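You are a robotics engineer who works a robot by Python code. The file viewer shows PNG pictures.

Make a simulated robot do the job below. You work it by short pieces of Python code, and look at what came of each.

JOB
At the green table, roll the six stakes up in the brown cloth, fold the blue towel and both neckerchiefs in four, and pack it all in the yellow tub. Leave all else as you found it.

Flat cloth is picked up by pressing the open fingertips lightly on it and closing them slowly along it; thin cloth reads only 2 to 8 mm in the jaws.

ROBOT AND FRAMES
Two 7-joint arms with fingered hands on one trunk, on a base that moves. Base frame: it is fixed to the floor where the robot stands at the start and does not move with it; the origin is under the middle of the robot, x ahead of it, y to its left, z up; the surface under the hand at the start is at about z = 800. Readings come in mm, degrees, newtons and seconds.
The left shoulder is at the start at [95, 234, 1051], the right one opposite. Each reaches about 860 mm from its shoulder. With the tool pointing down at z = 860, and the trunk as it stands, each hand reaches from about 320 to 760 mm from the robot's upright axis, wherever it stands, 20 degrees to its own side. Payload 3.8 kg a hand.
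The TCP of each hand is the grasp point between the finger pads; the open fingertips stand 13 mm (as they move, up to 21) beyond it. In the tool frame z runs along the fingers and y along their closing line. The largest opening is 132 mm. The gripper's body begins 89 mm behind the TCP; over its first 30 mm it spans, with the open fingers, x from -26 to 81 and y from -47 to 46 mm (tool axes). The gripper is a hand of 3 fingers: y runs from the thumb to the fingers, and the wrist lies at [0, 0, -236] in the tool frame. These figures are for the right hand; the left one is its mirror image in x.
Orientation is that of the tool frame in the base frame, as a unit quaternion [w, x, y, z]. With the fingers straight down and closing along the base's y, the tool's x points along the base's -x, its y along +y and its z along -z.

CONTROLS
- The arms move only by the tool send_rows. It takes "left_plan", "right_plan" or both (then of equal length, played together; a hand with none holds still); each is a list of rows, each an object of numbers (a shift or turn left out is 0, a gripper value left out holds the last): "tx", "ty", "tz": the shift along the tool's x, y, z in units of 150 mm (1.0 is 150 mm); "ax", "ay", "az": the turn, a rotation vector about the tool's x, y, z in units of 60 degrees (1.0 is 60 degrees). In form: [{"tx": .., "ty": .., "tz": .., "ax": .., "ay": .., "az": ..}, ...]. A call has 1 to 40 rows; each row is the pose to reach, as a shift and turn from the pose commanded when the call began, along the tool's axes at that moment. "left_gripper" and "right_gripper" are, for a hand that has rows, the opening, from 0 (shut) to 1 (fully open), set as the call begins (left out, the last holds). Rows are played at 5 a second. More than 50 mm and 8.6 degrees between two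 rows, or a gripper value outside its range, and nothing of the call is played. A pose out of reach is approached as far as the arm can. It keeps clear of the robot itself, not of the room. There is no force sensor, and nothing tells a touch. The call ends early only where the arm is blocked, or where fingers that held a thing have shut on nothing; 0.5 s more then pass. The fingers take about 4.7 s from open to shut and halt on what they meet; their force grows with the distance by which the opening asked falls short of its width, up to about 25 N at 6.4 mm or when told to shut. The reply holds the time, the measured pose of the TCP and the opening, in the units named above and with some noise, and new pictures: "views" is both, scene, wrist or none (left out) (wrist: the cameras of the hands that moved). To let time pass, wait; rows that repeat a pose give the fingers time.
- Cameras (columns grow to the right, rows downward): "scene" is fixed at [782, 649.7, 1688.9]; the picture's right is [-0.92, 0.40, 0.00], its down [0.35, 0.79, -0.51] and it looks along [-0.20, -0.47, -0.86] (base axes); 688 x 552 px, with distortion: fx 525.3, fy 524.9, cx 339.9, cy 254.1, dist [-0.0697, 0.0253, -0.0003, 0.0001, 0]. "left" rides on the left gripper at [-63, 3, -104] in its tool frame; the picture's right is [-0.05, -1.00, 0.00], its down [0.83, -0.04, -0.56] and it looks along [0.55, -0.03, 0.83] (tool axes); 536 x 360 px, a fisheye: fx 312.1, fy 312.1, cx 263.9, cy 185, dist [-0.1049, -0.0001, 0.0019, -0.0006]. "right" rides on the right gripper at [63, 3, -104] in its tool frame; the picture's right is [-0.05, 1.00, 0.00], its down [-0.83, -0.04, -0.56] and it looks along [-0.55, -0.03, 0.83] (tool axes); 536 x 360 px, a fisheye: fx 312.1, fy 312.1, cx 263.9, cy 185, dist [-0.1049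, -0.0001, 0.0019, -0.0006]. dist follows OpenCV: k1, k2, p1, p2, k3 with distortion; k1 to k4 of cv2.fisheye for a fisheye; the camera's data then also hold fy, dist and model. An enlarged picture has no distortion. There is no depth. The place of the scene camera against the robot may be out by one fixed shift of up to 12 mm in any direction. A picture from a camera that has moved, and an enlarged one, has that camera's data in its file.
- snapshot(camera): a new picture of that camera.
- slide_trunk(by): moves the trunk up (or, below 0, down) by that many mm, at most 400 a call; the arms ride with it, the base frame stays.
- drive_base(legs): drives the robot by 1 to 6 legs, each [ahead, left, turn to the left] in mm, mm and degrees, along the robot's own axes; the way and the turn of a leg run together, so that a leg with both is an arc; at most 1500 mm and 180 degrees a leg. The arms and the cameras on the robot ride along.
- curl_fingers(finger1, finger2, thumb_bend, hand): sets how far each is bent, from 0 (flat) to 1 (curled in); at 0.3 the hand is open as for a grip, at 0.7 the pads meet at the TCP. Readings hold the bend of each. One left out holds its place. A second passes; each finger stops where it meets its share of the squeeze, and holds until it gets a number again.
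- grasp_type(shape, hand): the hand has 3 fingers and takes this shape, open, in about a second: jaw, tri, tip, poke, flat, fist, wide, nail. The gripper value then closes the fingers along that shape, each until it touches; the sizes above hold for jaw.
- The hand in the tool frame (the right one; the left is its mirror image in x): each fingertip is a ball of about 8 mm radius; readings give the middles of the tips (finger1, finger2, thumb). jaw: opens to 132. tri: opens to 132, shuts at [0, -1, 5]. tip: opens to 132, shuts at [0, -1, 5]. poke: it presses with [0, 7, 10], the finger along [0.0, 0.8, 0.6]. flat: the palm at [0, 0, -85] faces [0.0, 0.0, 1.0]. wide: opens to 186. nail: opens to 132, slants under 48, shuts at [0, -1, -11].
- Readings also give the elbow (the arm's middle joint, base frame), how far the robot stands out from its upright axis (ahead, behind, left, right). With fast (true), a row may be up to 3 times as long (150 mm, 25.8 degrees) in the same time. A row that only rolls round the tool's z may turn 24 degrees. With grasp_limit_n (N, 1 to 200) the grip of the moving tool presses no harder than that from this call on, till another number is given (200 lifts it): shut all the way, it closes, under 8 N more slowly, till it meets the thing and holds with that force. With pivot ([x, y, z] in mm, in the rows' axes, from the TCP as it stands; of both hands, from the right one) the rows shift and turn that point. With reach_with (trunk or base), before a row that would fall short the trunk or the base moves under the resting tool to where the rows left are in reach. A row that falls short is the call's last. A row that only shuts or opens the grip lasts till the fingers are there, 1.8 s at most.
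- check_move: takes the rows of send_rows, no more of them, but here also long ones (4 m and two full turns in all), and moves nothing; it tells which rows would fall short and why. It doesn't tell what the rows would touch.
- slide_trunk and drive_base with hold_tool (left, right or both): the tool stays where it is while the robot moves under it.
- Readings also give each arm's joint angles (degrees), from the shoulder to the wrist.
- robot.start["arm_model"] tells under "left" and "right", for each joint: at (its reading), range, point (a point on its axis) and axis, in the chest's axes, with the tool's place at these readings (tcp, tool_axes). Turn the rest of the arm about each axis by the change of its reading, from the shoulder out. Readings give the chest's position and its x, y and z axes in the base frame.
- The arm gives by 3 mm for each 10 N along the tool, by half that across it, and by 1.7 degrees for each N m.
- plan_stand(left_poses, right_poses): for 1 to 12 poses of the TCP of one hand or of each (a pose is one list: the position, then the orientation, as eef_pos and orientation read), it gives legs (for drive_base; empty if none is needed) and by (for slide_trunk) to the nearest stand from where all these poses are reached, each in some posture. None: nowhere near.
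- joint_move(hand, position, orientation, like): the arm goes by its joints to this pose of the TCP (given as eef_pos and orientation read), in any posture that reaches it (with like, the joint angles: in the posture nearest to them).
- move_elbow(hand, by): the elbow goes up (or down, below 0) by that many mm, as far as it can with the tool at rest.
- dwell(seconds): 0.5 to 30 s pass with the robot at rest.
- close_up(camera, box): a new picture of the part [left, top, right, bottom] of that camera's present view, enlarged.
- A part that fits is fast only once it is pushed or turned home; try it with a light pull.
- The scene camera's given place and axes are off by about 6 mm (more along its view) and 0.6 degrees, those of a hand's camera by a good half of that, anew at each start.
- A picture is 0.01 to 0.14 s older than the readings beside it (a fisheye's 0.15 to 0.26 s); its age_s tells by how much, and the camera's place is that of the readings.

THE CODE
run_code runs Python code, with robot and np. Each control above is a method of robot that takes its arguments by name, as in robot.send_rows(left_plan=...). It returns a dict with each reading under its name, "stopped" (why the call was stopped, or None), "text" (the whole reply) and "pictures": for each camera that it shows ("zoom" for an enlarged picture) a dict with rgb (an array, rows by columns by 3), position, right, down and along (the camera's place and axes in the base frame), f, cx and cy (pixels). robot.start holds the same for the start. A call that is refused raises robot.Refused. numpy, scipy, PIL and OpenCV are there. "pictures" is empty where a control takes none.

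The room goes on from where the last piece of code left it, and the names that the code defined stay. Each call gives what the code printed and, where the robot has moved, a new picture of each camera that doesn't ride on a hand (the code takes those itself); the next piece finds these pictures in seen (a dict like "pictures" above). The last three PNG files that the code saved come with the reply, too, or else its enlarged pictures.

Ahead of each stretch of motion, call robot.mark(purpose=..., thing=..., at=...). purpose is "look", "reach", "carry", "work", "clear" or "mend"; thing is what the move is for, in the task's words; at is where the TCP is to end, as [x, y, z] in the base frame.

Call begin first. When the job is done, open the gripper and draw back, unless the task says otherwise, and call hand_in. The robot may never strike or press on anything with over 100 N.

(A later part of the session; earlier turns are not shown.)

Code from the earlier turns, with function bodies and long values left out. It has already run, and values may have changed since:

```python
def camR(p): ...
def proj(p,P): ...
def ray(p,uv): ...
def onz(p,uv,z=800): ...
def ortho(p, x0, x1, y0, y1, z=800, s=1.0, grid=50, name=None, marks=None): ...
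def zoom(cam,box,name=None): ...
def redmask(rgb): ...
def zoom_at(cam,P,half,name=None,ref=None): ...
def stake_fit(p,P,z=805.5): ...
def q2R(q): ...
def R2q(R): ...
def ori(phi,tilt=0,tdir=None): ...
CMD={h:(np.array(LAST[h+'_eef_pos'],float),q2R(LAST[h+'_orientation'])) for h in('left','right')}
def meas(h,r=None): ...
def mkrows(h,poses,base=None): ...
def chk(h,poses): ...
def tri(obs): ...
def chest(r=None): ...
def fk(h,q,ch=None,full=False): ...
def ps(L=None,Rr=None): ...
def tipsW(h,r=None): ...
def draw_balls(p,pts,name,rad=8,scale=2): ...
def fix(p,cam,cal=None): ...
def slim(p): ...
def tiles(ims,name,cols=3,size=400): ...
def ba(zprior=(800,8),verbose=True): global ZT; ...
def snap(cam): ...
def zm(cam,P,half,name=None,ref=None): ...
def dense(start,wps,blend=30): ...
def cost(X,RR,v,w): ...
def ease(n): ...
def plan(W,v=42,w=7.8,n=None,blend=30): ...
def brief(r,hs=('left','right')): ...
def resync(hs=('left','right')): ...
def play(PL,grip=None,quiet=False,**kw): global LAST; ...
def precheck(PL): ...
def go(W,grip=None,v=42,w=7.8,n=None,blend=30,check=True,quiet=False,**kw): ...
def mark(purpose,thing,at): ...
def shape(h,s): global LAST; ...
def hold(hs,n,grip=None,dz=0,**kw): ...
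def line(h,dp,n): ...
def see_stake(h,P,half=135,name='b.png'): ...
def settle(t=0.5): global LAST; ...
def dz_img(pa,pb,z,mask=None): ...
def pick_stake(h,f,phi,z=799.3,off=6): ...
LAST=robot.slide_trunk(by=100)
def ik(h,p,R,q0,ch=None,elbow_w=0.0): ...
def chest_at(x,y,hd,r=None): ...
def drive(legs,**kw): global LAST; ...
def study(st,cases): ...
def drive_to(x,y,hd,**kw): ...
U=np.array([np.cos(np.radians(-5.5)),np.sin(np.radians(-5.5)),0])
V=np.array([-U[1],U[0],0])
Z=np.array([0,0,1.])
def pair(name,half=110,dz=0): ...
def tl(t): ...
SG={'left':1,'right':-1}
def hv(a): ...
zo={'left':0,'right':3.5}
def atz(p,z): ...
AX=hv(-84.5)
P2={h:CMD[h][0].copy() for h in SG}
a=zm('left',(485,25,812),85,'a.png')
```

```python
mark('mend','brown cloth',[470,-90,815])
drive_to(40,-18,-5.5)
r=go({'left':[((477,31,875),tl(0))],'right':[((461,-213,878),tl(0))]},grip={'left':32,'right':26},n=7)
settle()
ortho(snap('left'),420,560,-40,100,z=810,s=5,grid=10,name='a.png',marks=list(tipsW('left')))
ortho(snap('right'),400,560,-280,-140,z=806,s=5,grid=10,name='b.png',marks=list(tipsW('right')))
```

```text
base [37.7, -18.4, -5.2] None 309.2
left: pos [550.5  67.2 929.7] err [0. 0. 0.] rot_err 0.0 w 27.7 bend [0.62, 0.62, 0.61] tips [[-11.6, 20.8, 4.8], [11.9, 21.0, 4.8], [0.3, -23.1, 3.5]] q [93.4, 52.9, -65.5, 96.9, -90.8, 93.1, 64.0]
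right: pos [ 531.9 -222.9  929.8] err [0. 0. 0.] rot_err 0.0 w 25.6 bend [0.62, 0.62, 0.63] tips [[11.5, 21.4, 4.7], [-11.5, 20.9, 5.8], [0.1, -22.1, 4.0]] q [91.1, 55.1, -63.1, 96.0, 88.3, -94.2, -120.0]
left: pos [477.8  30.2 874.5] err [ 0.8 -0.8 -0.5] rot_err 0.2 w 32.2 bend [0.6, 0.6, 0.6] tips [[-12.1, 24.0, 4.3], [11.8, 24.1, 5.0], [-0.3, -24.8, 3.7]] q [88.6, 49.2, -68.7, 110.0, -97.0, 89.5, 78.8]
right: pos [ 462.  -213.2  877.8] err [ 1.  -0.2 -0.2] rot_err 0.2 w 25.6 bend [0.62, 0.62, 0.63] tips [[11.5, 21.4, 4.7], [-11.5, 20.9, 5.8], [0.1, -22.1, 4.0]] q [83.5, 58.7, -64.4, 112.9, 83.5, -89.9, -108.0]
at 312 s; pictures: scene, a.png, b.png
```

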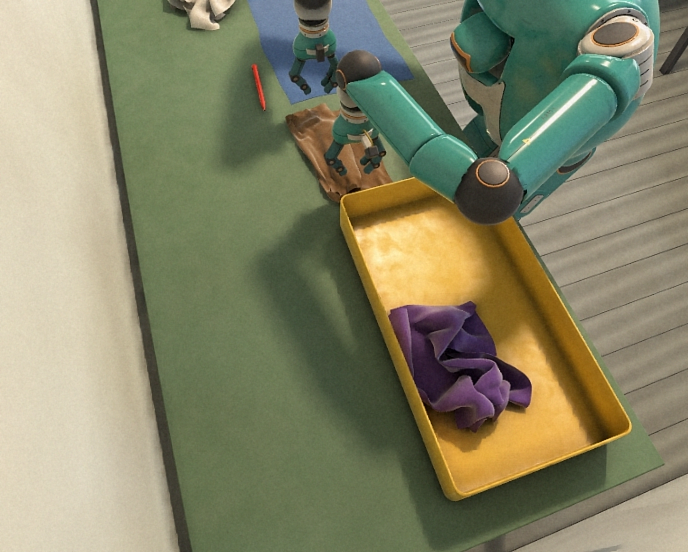

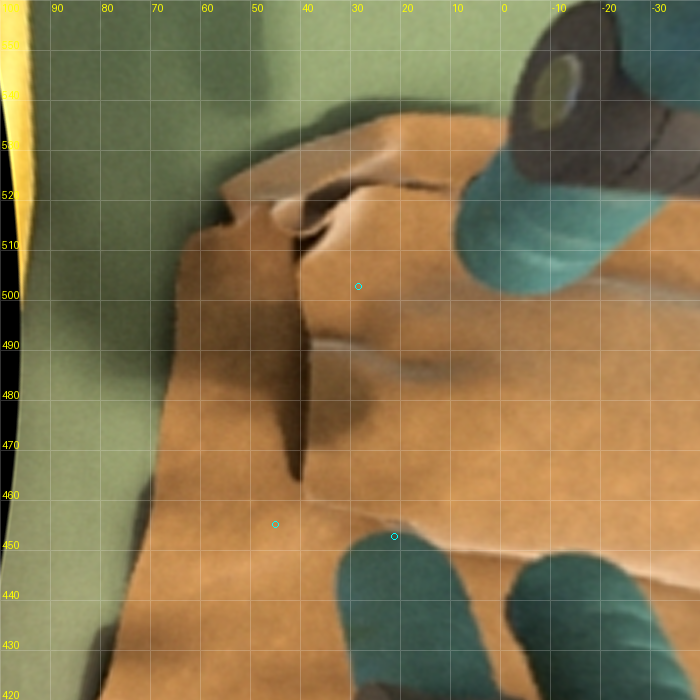

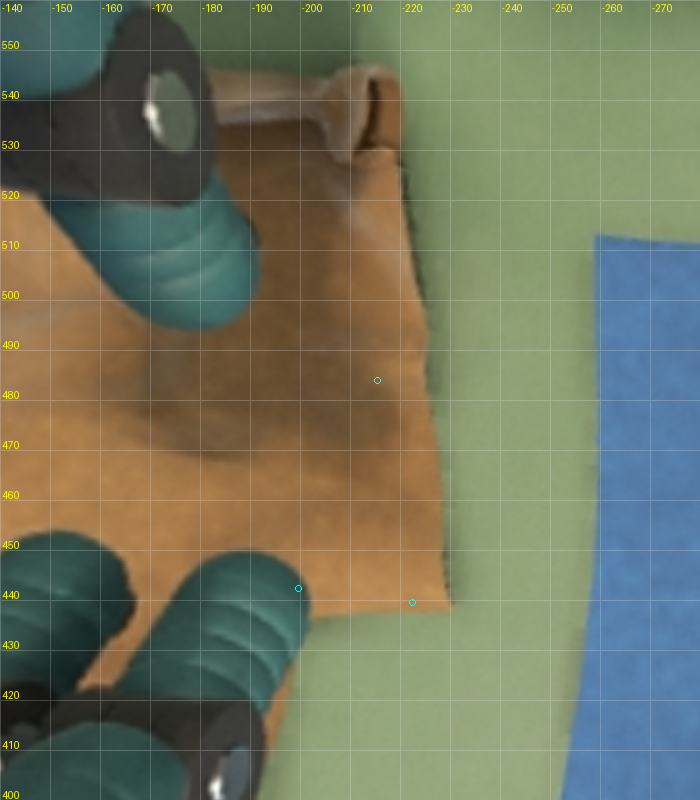

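```python
r=go({'left':[((471,30,845),tl(0)),((471,30,815),tl(0))],'right':[((460.5,-216,848),tl(0)),((460.5,-216,813),tl(0))]},v=22)
r=play({h:line(h,U*4,6)+line(h,U*4,1)*2 for h in SG},{'left':0,'right':0},grasp_limit_n=14)
settle(); pair('a.png',half=110)
P0={h:CMD[h][0].copy() for h in SG}
r=go({h:[(P0[h]+Z*28+U*8,tl(0))] for h in SG},v=10)
settle(); pair('b.png',half=170,dz=-10)
zm('scene',(480,-90,830),65,'c.png')
```

```text
left: pos [471.2  30.2 814.3] err [ 0.2  0.2 -0.7] rot_err 0.2 w 32.2 bend [0.6, 0.6, 0.6] tips [[-12.1, 24.0, 4.3], [11.8, 24.1, 5.0], [-0.3, -24.8, 3.7]] q [83.2, 46.9, -72.5, 108.5, -103.9, 84.9, 78.7]
right: pos [ 461.6 -216.3  816.7] err [ 1.1 -0.3  3.7] rot_err 0.2 w 25.9 bend [0.62, 0.62, 0.62] tips [[11.5, 21.4, 4.7], [-11.5, 20.9, 5.8], [0.1, -22.1, 4.0]] q [77.9, 56.5, -67.8, 110.4, 76.4, -84.8, -109.4]
left: pos [475.2  29.3 814.6] err [ 0.2 -0.3 -0.4] rot_err 0.2 w 0.0 bend [0.75, 0.71, 0.7] tips [[-11.6, -5.2, 3.3], [11.9, 4.5, 5.5], [0.1, -4.1, 4.0]] q [83.4, 46.7, -72.4, 107.6, -103.7, 85.0, 78.1]
right: pos [ 465.2 -215.7  816.1] err [0.7 0.7 3.1] rot_err 0.2 w 0.0 bend [0.73, 0.7, 0.7] tips [[12.6, -0.6, 3.9], [-11.6, 8.5, 5.4], [-0.2, -2.4, 2.7]] q [78.0, 56.2, -67.7, 109.4, 76.7, -84.7, -110.2]
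left: pos [483.7  28.2 843.4] err [ 0.8 -0.6  0.4] rot_err 0.2 w 0.0 bend [0.75, 0.71, 0.7] tips [[-11.6, -5.2, 3.3], [11.9, 4.5, 5.5], [0.1, -4.1, 4.0]] q [85.9, 47.4, -70.4, 107.3, -100.5, 87.3, 77.3]
right: pos [ 473.5 -217.4  841. ] err [ 1.1 -0.2  0. ] rot_err 0.2 w 0.0 bend [0.73, 0.7, 0.7] tips [[12.6, -0.6, 3.9], [-11.6, 8.5, 5.4], [-0.2, -2.4, 2.7]] q [80.4, 56.8, -66.1, 109.0, 79.5, -87.1, -110.8]
at 322 s; pictures: scene, a.png, b.png, c.png
```

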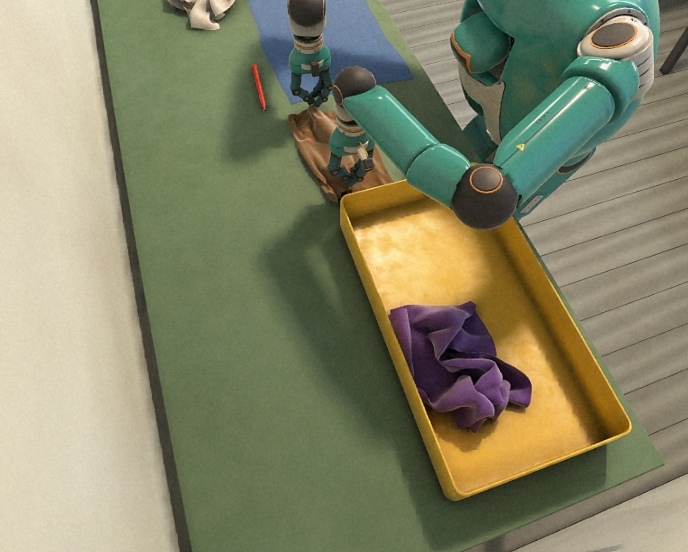

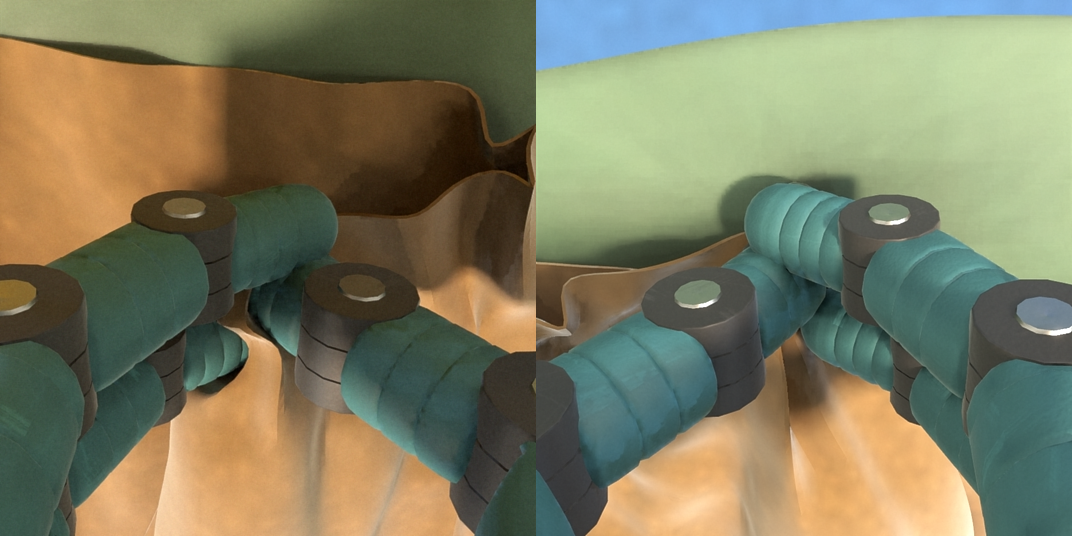

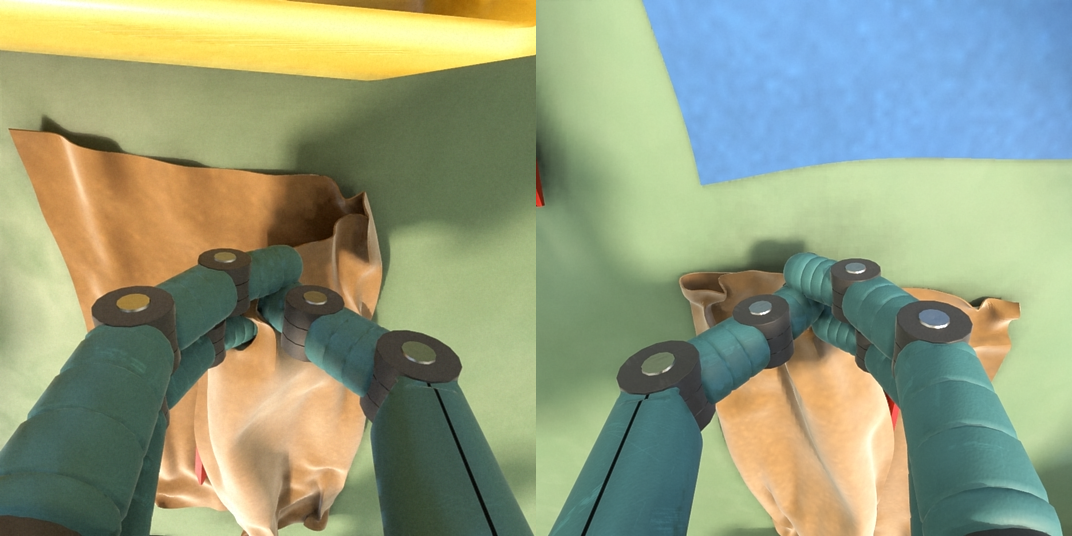

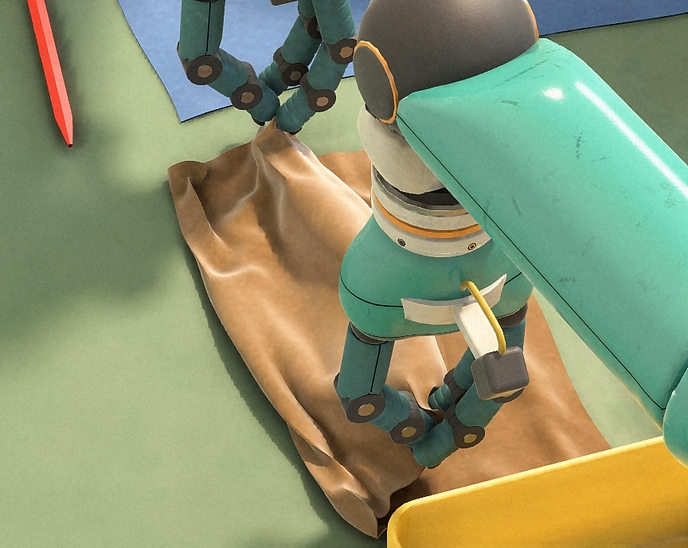

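```python
P1={h:CMD[h][0].copy() for h in SG}
r=go({h:[(P1[h]+Z*45+U*40+V*6,tl(0)),(P1[h]+Z*40+U*95+V*12,tl(0)),(atz(P1[h]+U*140+V*14,836+zo[h]),tl(0))] for h in SG},v=18)
settle(); pair('b.png',half=178,dz=-20)
zm('scene',(500,-90,820),90,'c.png')
ortho(snap('right'),340,680,-270,130,z=807,s=3,grid=10,name='a.png')
```

```text
left: pos [623.9  29.3 835.1] err [ 0.3 -0.1 -0.9] rot_err 0.2 w 0.0 bend [0.75, 0.71, 0.7] tips [[-11.6, -5.2, 3.3], [11.9, 4.5, 5.5], [0.1, -4.1, 4.0]] q [90.4, 37.1, -70.1, 69.5, -98.5, 85.1, 50.5]
right: pos [ 613.8 -216.9  838.9] err [ 0.7 -0.3 -0.6] rot_err 0.2 w 0.0 bend [0.73, 0.7, 0.7] tips [[12.6, -0.6, 3.9], [-11.7, 8.3, 5.8], [0.5, -2.1, 2.7]] q [88.4, 40.6, -67.1, 68.1, 80.8, -86.4, -134.3]
at 330 s; pictures: scene, b.png, c.png, a.png
```

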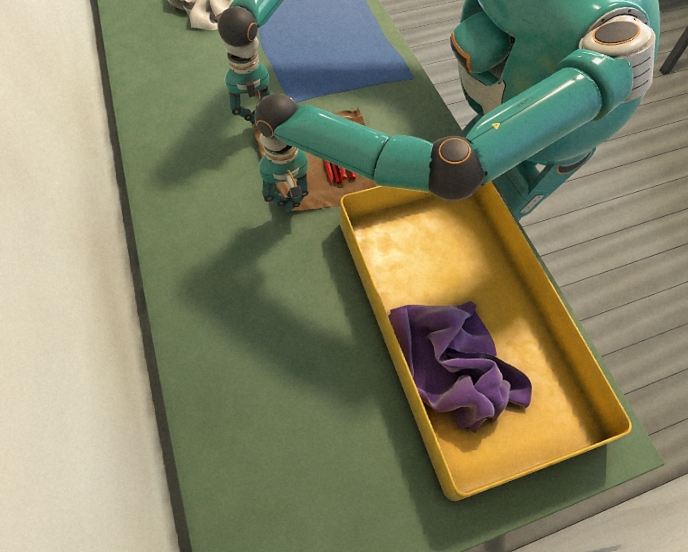

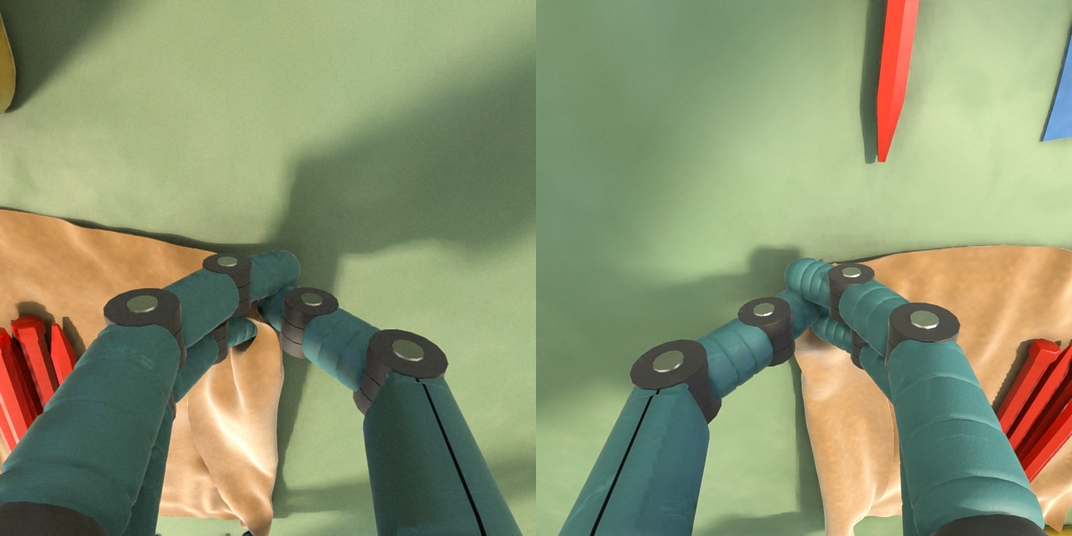

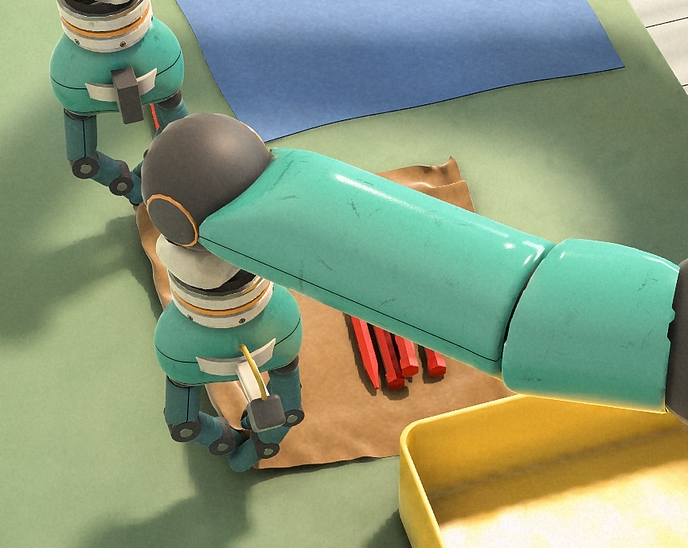

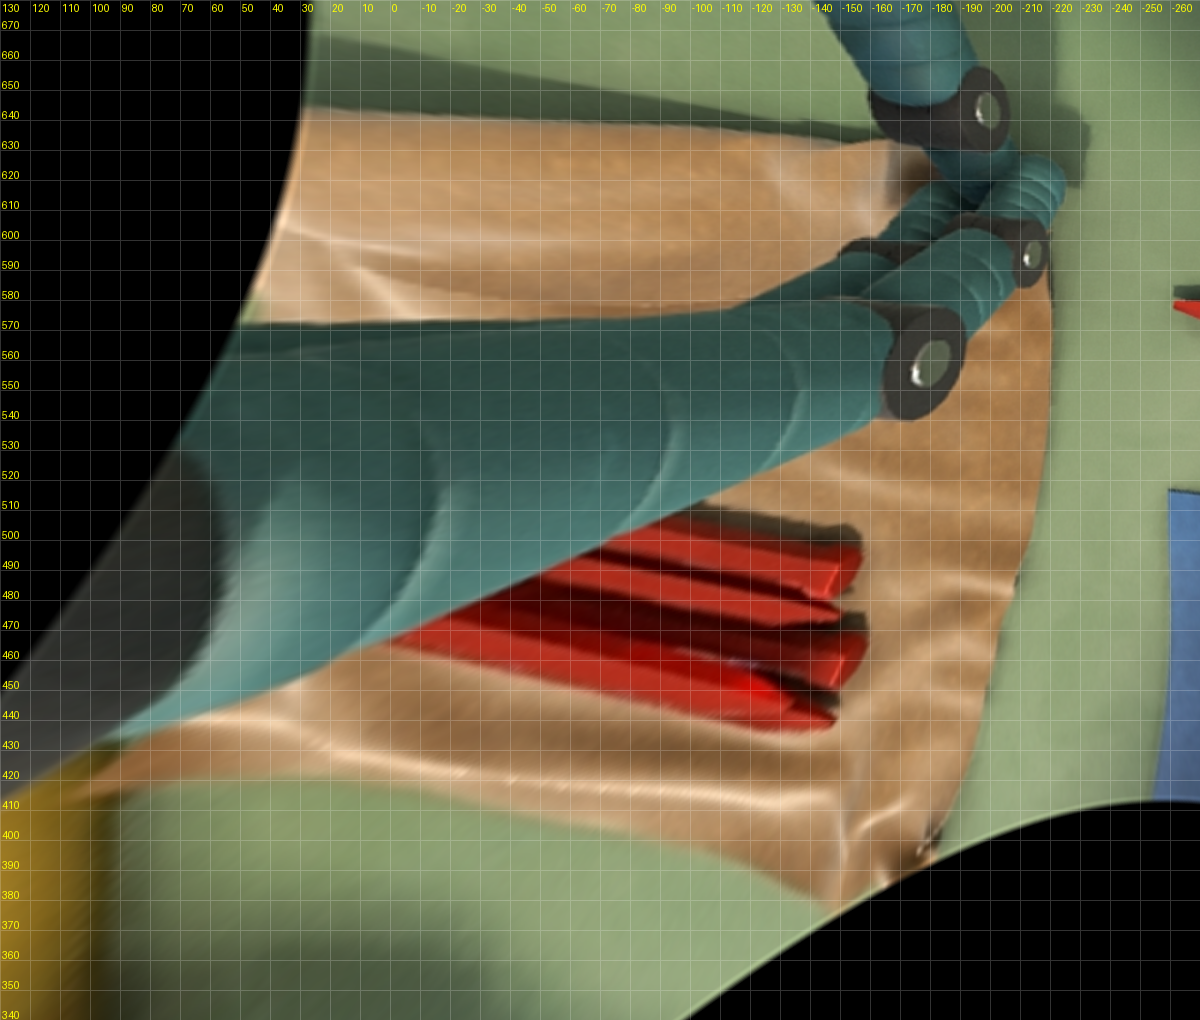

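```python
P2={h:CMD[h][0].copy() for h in SG}
r=go({h:[(atz(P2[h]+U*12,818+zo[h]),tl(0))] for h in SG},v=8,quiet=True)
P2={h:CMD[h][0].copy() for h in SG}
r=play({h:[(P2[h]+U*d+Z*z,tl(0)) for d,z in[(3,0),(8,0),(16,0),(26,1),(34,4),(38,14)]] for h in SG},{'left':27,'right':27},quiet=True)
r=go({'left':[(P2['left']+U*36+Z*60,tl(0)),((470,85,935),tl(0))],'right':[(P2['right']+U*36+Z*60,tl(0)),((560,-300,925),tl(-0))]},v=36)
settle()
zm('scene',(510,-80,815),90,'c.png')
ortho(snap('right'),340,720,-290,130,z=807,s=3,grid=10,name='a.png')
ortho(snap('left'),340,720,-290,130,z=804,s=3,grid=10,name='b.png')
```

```text
left: pos [470.6  85.  934.3] err [ 0.6  0.  -0.7] rot_err 0.3 w 26.8 bend [0.62, 0.62, 0.62] tips [[-11.4, 20.1, 5.4], [11.9, 21.5, 5.5], [-0.2, -22.3, 3.3]] q [91.0, 60.8, -63.6, 117.4, -88.7, 92.7, 76.2]
right: pos [ 560.6 -300.7  924.7] err [ 0.6 -0.7 -0.3] rot_err 0.2 w 27.0 bend [0.62, 0.62, 0.62] tips [[12.4, 20.8, 4.7], [-11.9, 20.9, 5.3], [0.0, -22.5, 4.3]] q [88.4, 60.5, -61.4, 88.2, 87.8, -93.5, -132.9]
at 339 s; pictures: scene, c.png, a.png, b.png
```

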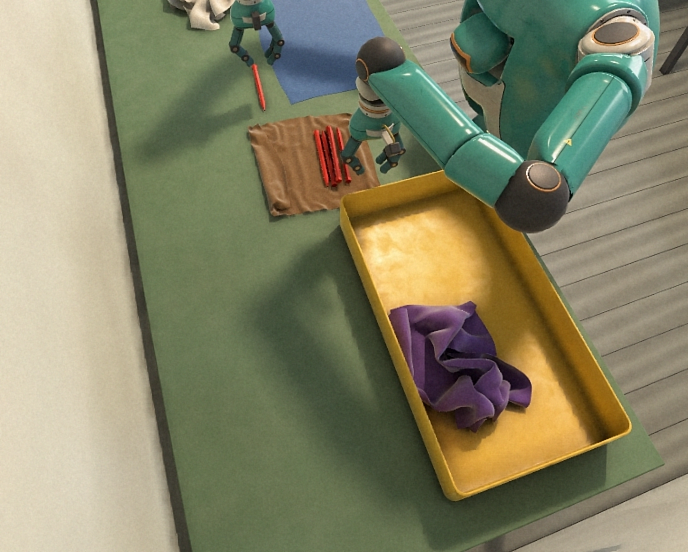

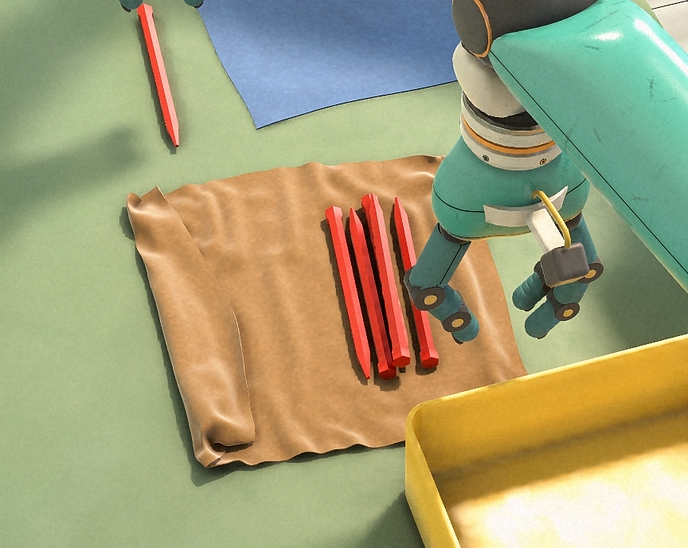

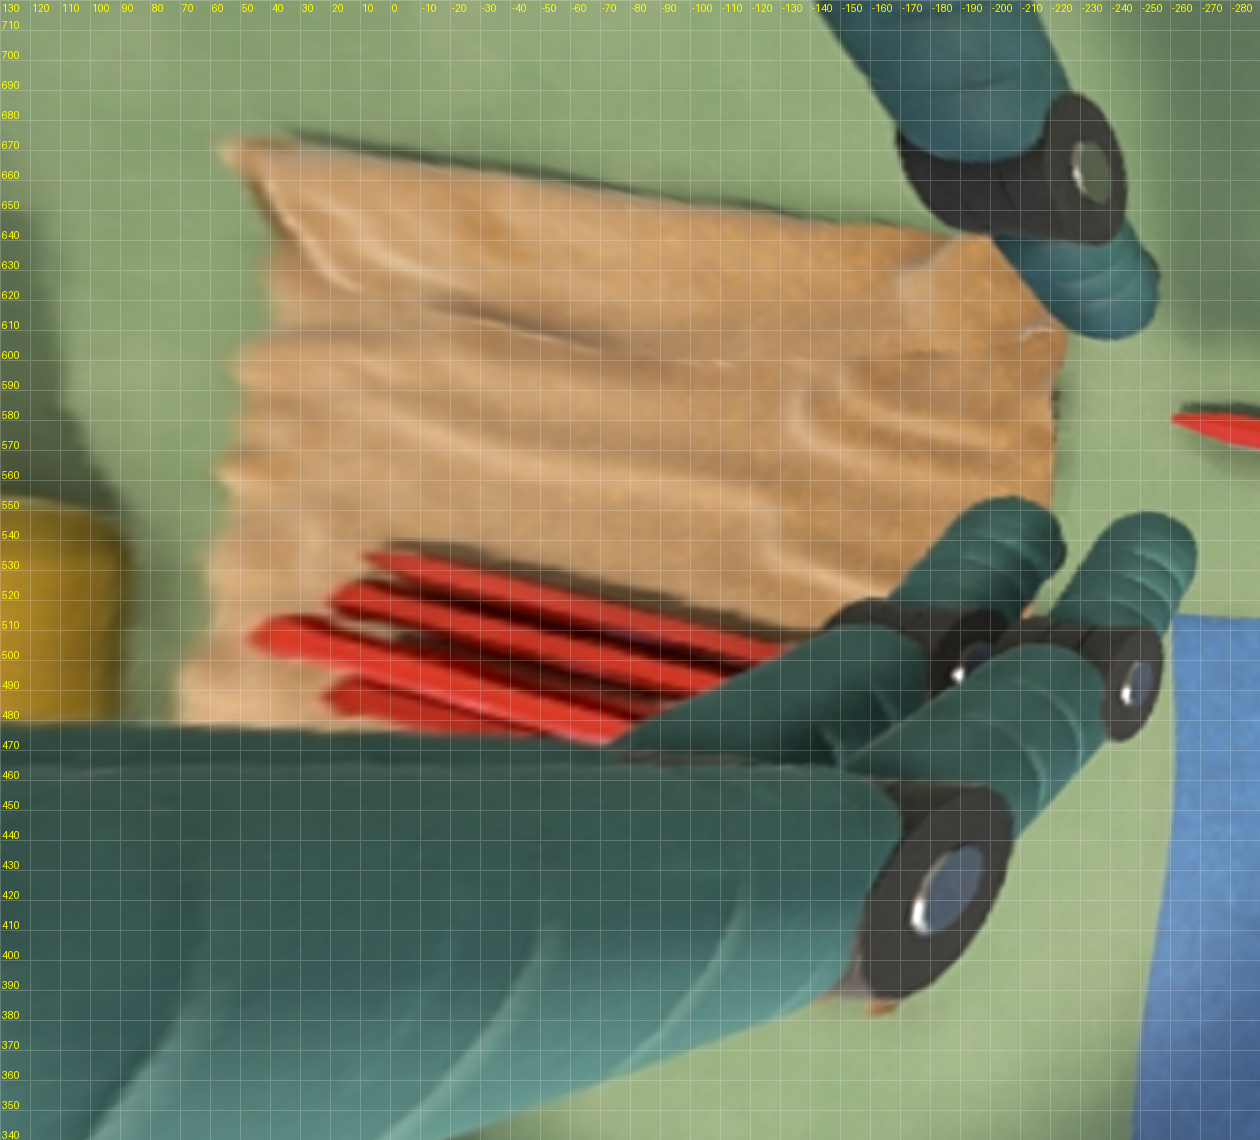

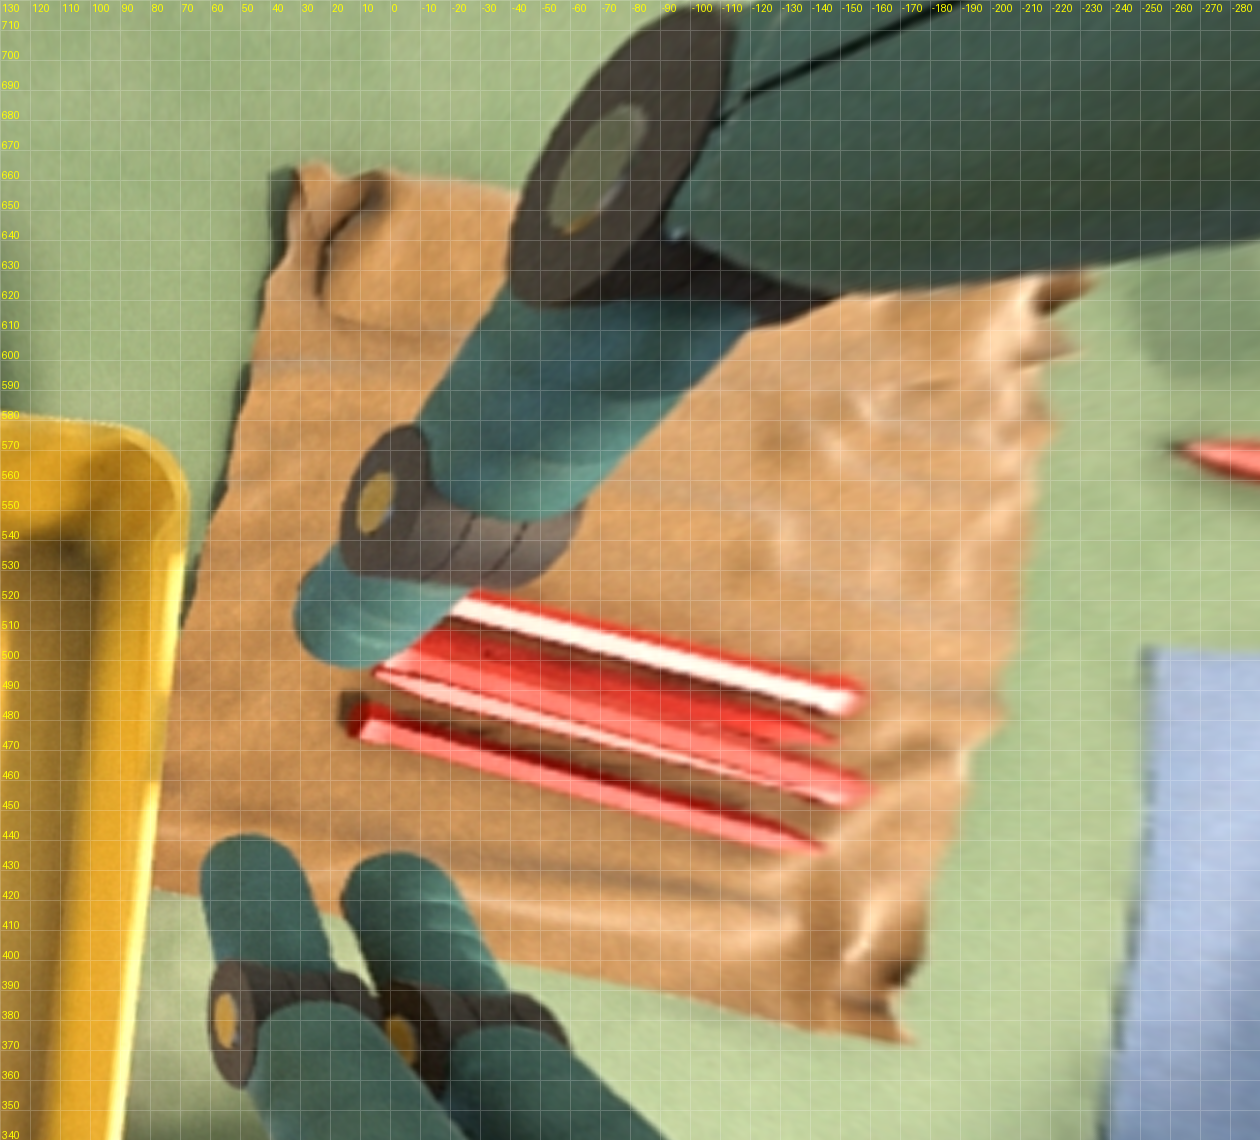

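```python
import inspect
p=snap('scene')
from PIL import Image
Image.fromarray(p['rgb']).resize((1376,1104),Image.LANCZOS).save('s.png')
print(meas('left'),meas('right'))
```

```text
(array([470.5,  84.8, 934.5]), Rotation.from_matrix(array([[-0.1, -1. , -0. ],
                            [-1. ,  0.1, -0. ],
                            [ 0. , -0. , -1. ]]))) (array([ 560.8, -300.5,  924.7]), Rotation.from_matrix(array([[-0.1, -1. ,  0. ],
                            [-1. ,  0.1,  0. ],
                            [-0. ,  0. , -1. ]])))
at 339 s; pictures: s.png
```

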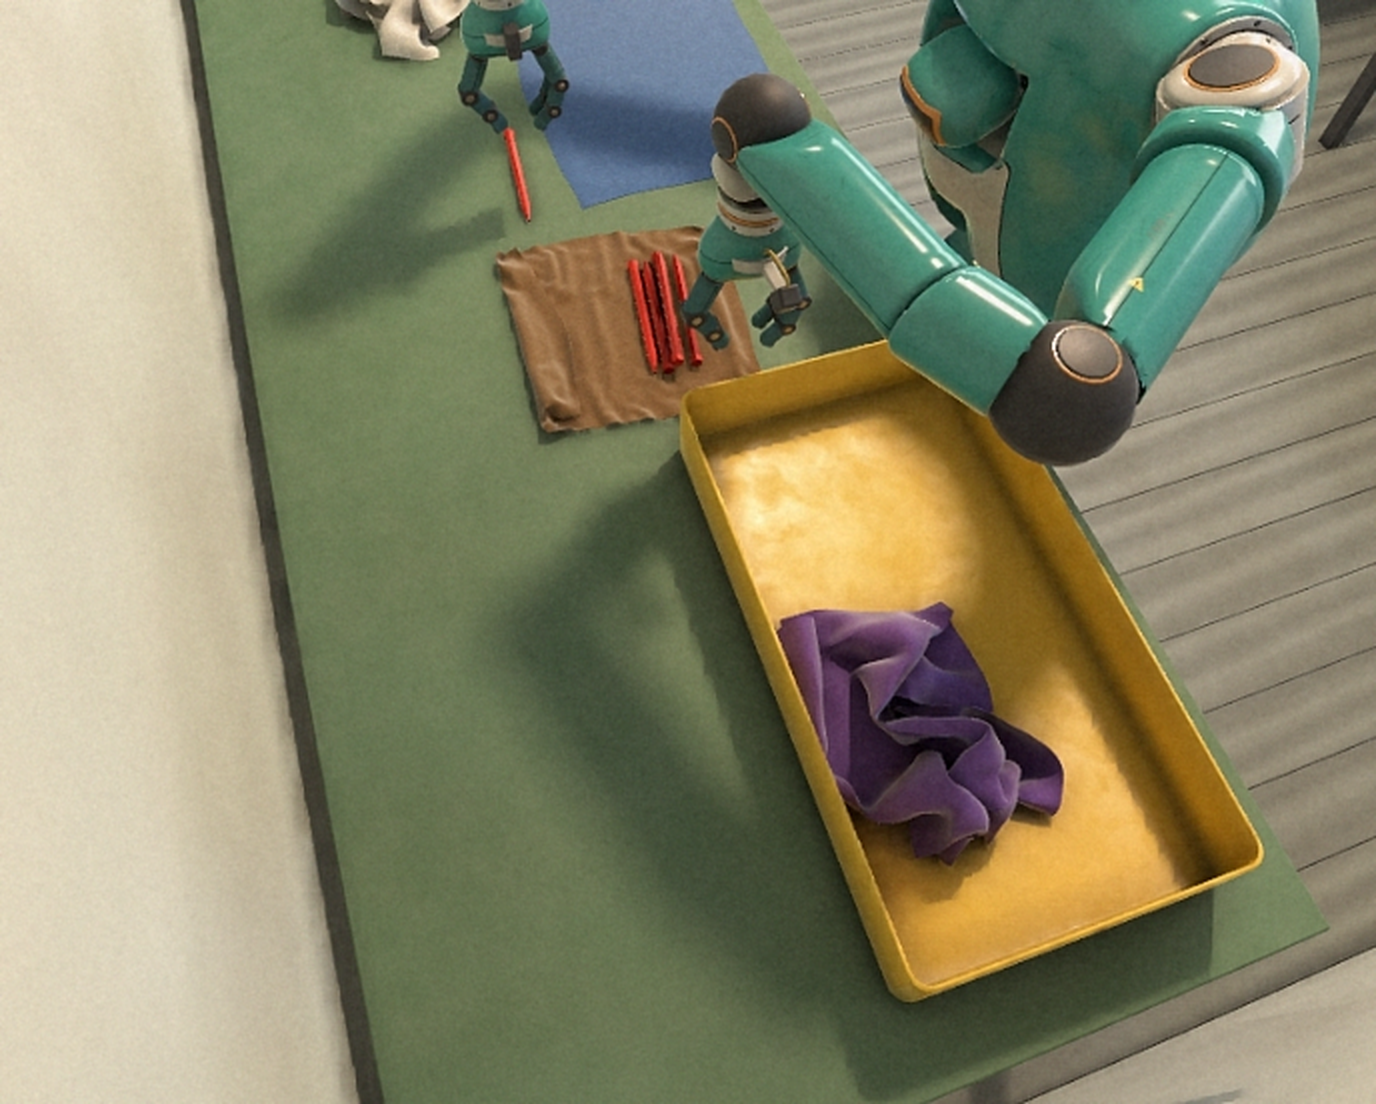

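```python
f=see_stake('right',(566,-341),half=150,name='b.png')
pr=snap('right'); Image.fromarray(pr['rgb']).resize((1072,720),Image.LANCZOS).save('r.png')
pz=zm('scene',(520,-80,805),110); ortho(pz,330,720,-290,130,z=806,s=2.4,grid=20,name='c.png')
```

```text
{'head': array([ 551.5, -419.8]), 'tip': array([ 579.9, -261.7]), 'c': array([ 565.7, -340.7]), 'L': np.float64(160.65946025381697), 'w': np.float64(9.662334714252633), 'ang': np.float64(79.82064615600078)}
at 339 s; pictures: b.png, r.png, c.png
```

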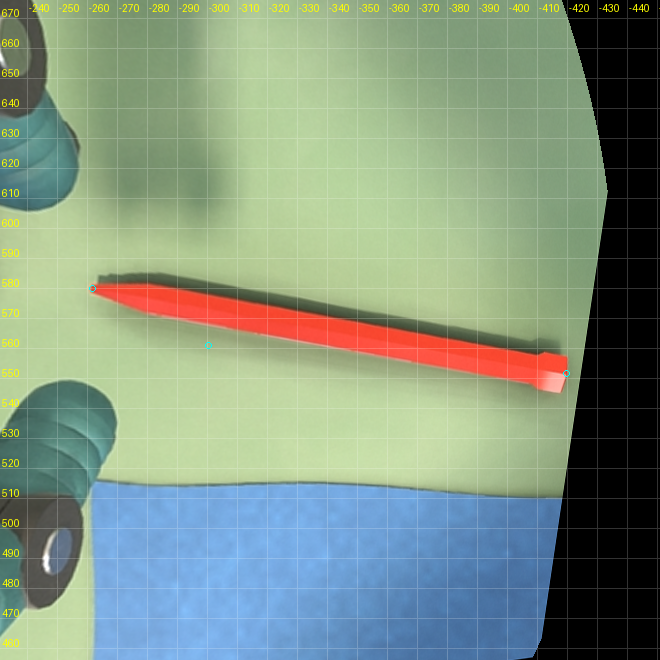

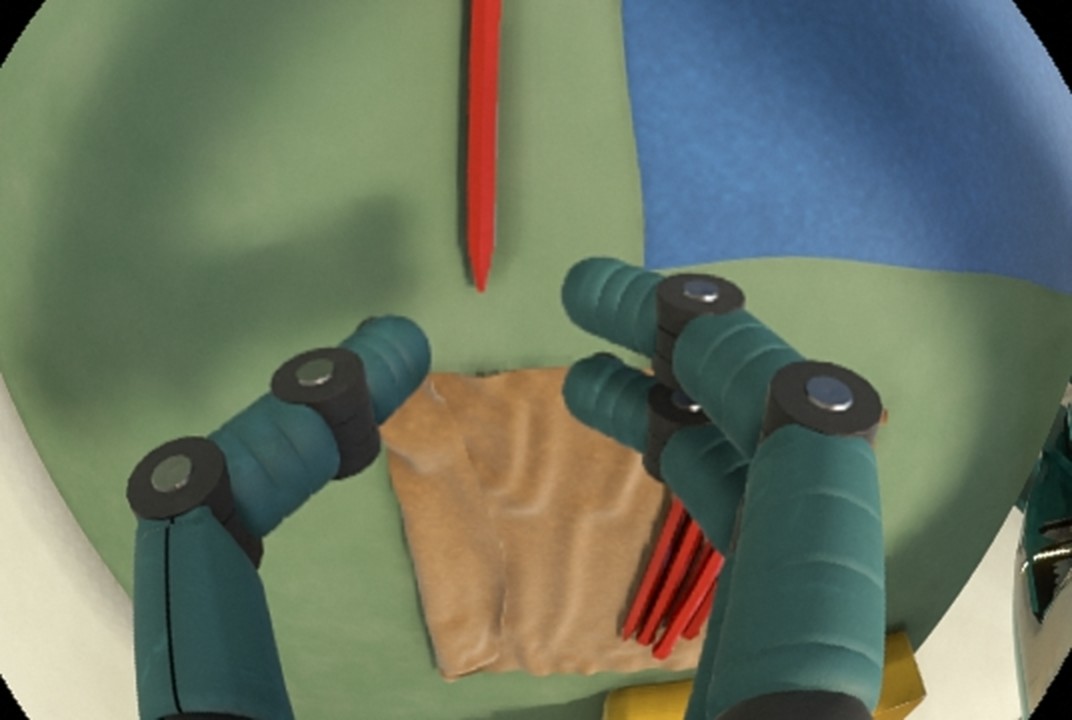

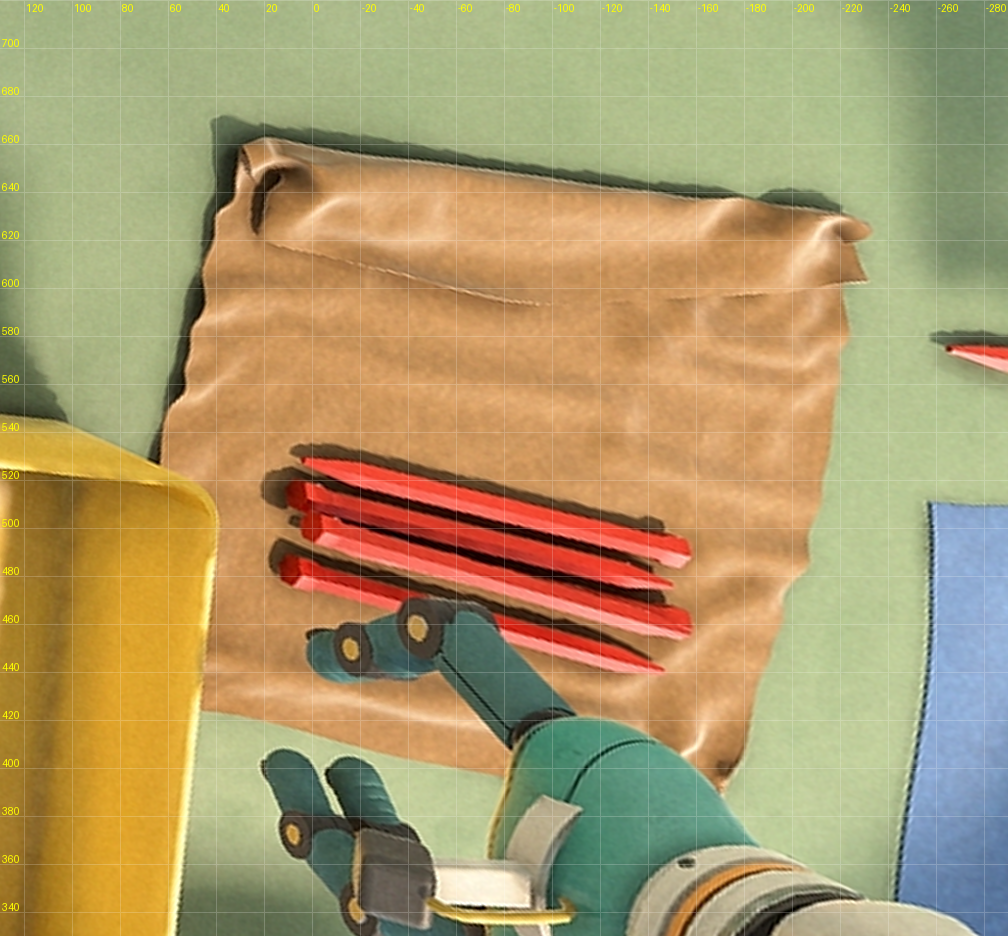

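```python
a=(f['head']-f['tip'])/f['L']; g=f['c']+a*6
mark('reach','sixth stake',(g[0],g[1],799.3))
shape('right','nail')
go({'right':[((g[0],g[1],838),ori(170))]},grip={'right':22},n=14)
settle()
f2=see_stake('right',f['c'],half=170,name='b.png')
print(meas('right')[0],LAST['right_width'],tipsW('right'))
pair('p.png',half=140)
```

```text
right: pos [ 560.9 -300.4  924.7] err [ 0.9 -0.4 -0.3] rot_err 0.2 w 131.9 bend [0.31, 0.31, 0.31] tips [[12.2, 72.1, 6.8], [-12.3, 72.9, 6.8], [0.0, -74.5, 5.1]] q [88.4, 60.4, -61.4, 88.1, 87.8, -93.5, -133.0]
right: pos [ 565.4 -346.3  837.5] err [ 0.8  0.3 -0.5] rot_err 0.4 w 21.6 bend [0.69, 0.69, 0.52] tips [[11.9, 19.7, -11.2], [-12.3, 18.7, -11.1], [0.0, -19.6, -11.1]] q [80.0, 60.4, -64.4, 82.2, 83.6, -84.0, -136.9]
{'head': array([ 550.6, -419.4]), 'tip': array([ 578.6, -262. ]), 'c': array([ 564.6, -340.7]), 'L': np.float64(159.88633669316715), 'w': np.float64(10.135607785289483), 'ang': np.float64(79.88186374212549)}
[ 565.3 -346.3  837.4] 21.6 [[ 543.9 -354.7  848.7]
 [ 549.  -331.   848.5]
 [ 584.7 -349.6  848.4]]
at 343 s; pictures: scene, b.png, p.png
```

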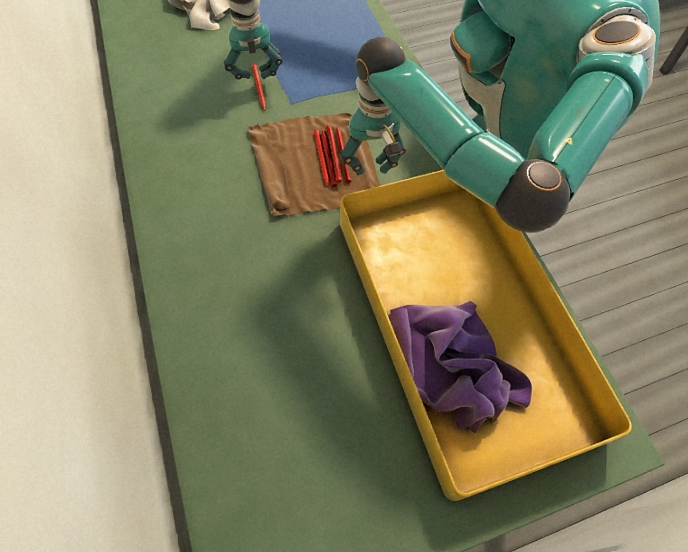

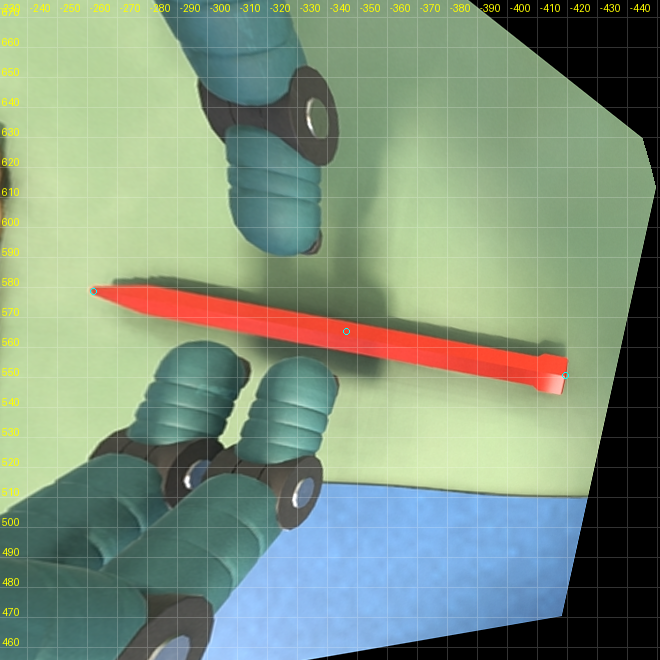

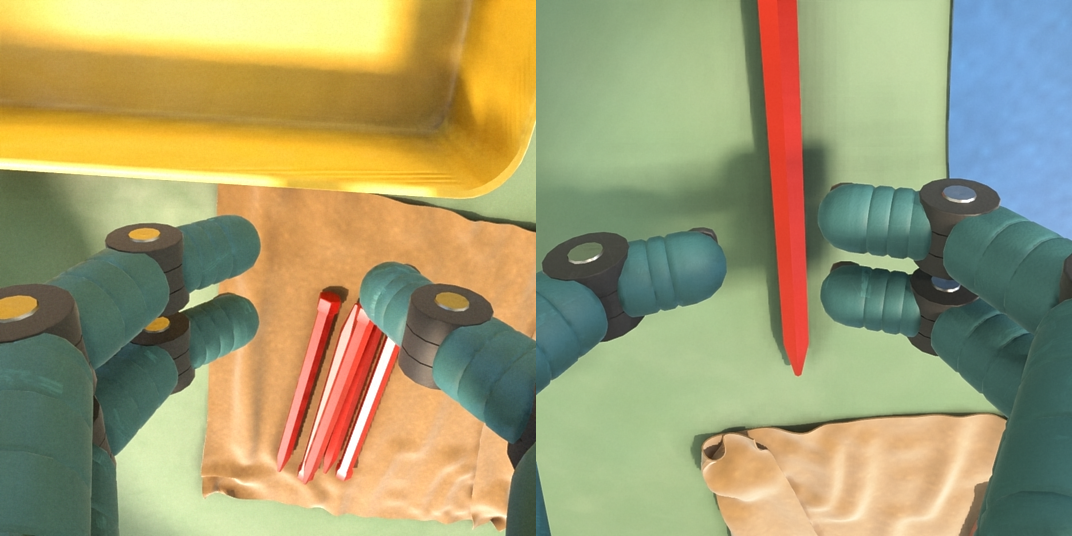

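```python
g=pick_stake('right',f2,170)
p0,R0=CMD['right']
mark('carry','sixth stake',(484,-76,818))
r=play({'right':[(p0+[0,0,d],R0) for d in (0.8,1.6,2.4,3.2,4.2,6,9,14,21,30)]})
print(r['right_width'])
```

```text
right: pos [ 563.6 -346.9  799.1] err [ 0.1 -0.3 -0.2] rot_err 0.4 w 11.3 bend [0.72, 0.72, 0.56] tips [[12.2, 13.5, -11.4], [-12.4, 12.8, -11.1], [-0.2, -15.7, -13.1]] q [76.9, 58.4, -65.3, 80.3, 81.2, -80.5, -137.5]
right: pos [ 563.5 -347.4  829. ] err [-0.  -0.8 -0.3] rot_err 0.4 w 10.8 bend [0.73, 0.73, 0.56] tips [[12.1, 12.5, -11.8], [-11.8, 12.0, -11.2], [0.0, -14.9, -12.4]] q [78.8, 60.1, -64.0, 82.3, 82.7, -83.5, -136.9]
10.8
at 349 s; pictures: scene
```

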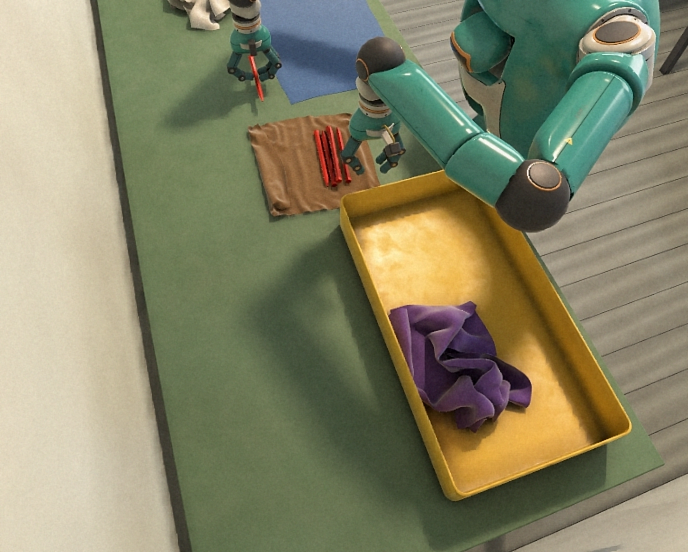

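```python
go({'right':[((545,-280,848),ori(169)),((484,-78,846),ori(166.5))]},v=30)
settle()
pz=zm('right',(484,-70,815),190)
ortho(pz,380,600,-200,60,z=812,s=3.5,grid=10,name='b.png',marks=[meas('right')[0]])
pl_=zm('left',(484,-70,815),110,name='l.png')
print(LAST['right_width'])
```

```text
right: pos [483.7 -78.2 845.2] err [-0.3 -0.2 -0.8] rot_err 0.5 w 10.6 bend [0.73, 0.73, 0.56] tips [[12.1, 12.5, -11.8], [-11.8, 12.0, -11.2], [0.0, -14.9, -12.4]] q [88.4, 34.8, -69.2, 97.5, 77.6, -90.8, -92.2]
10.6
at 352 s; pictures: scene, b.png, l.png
```

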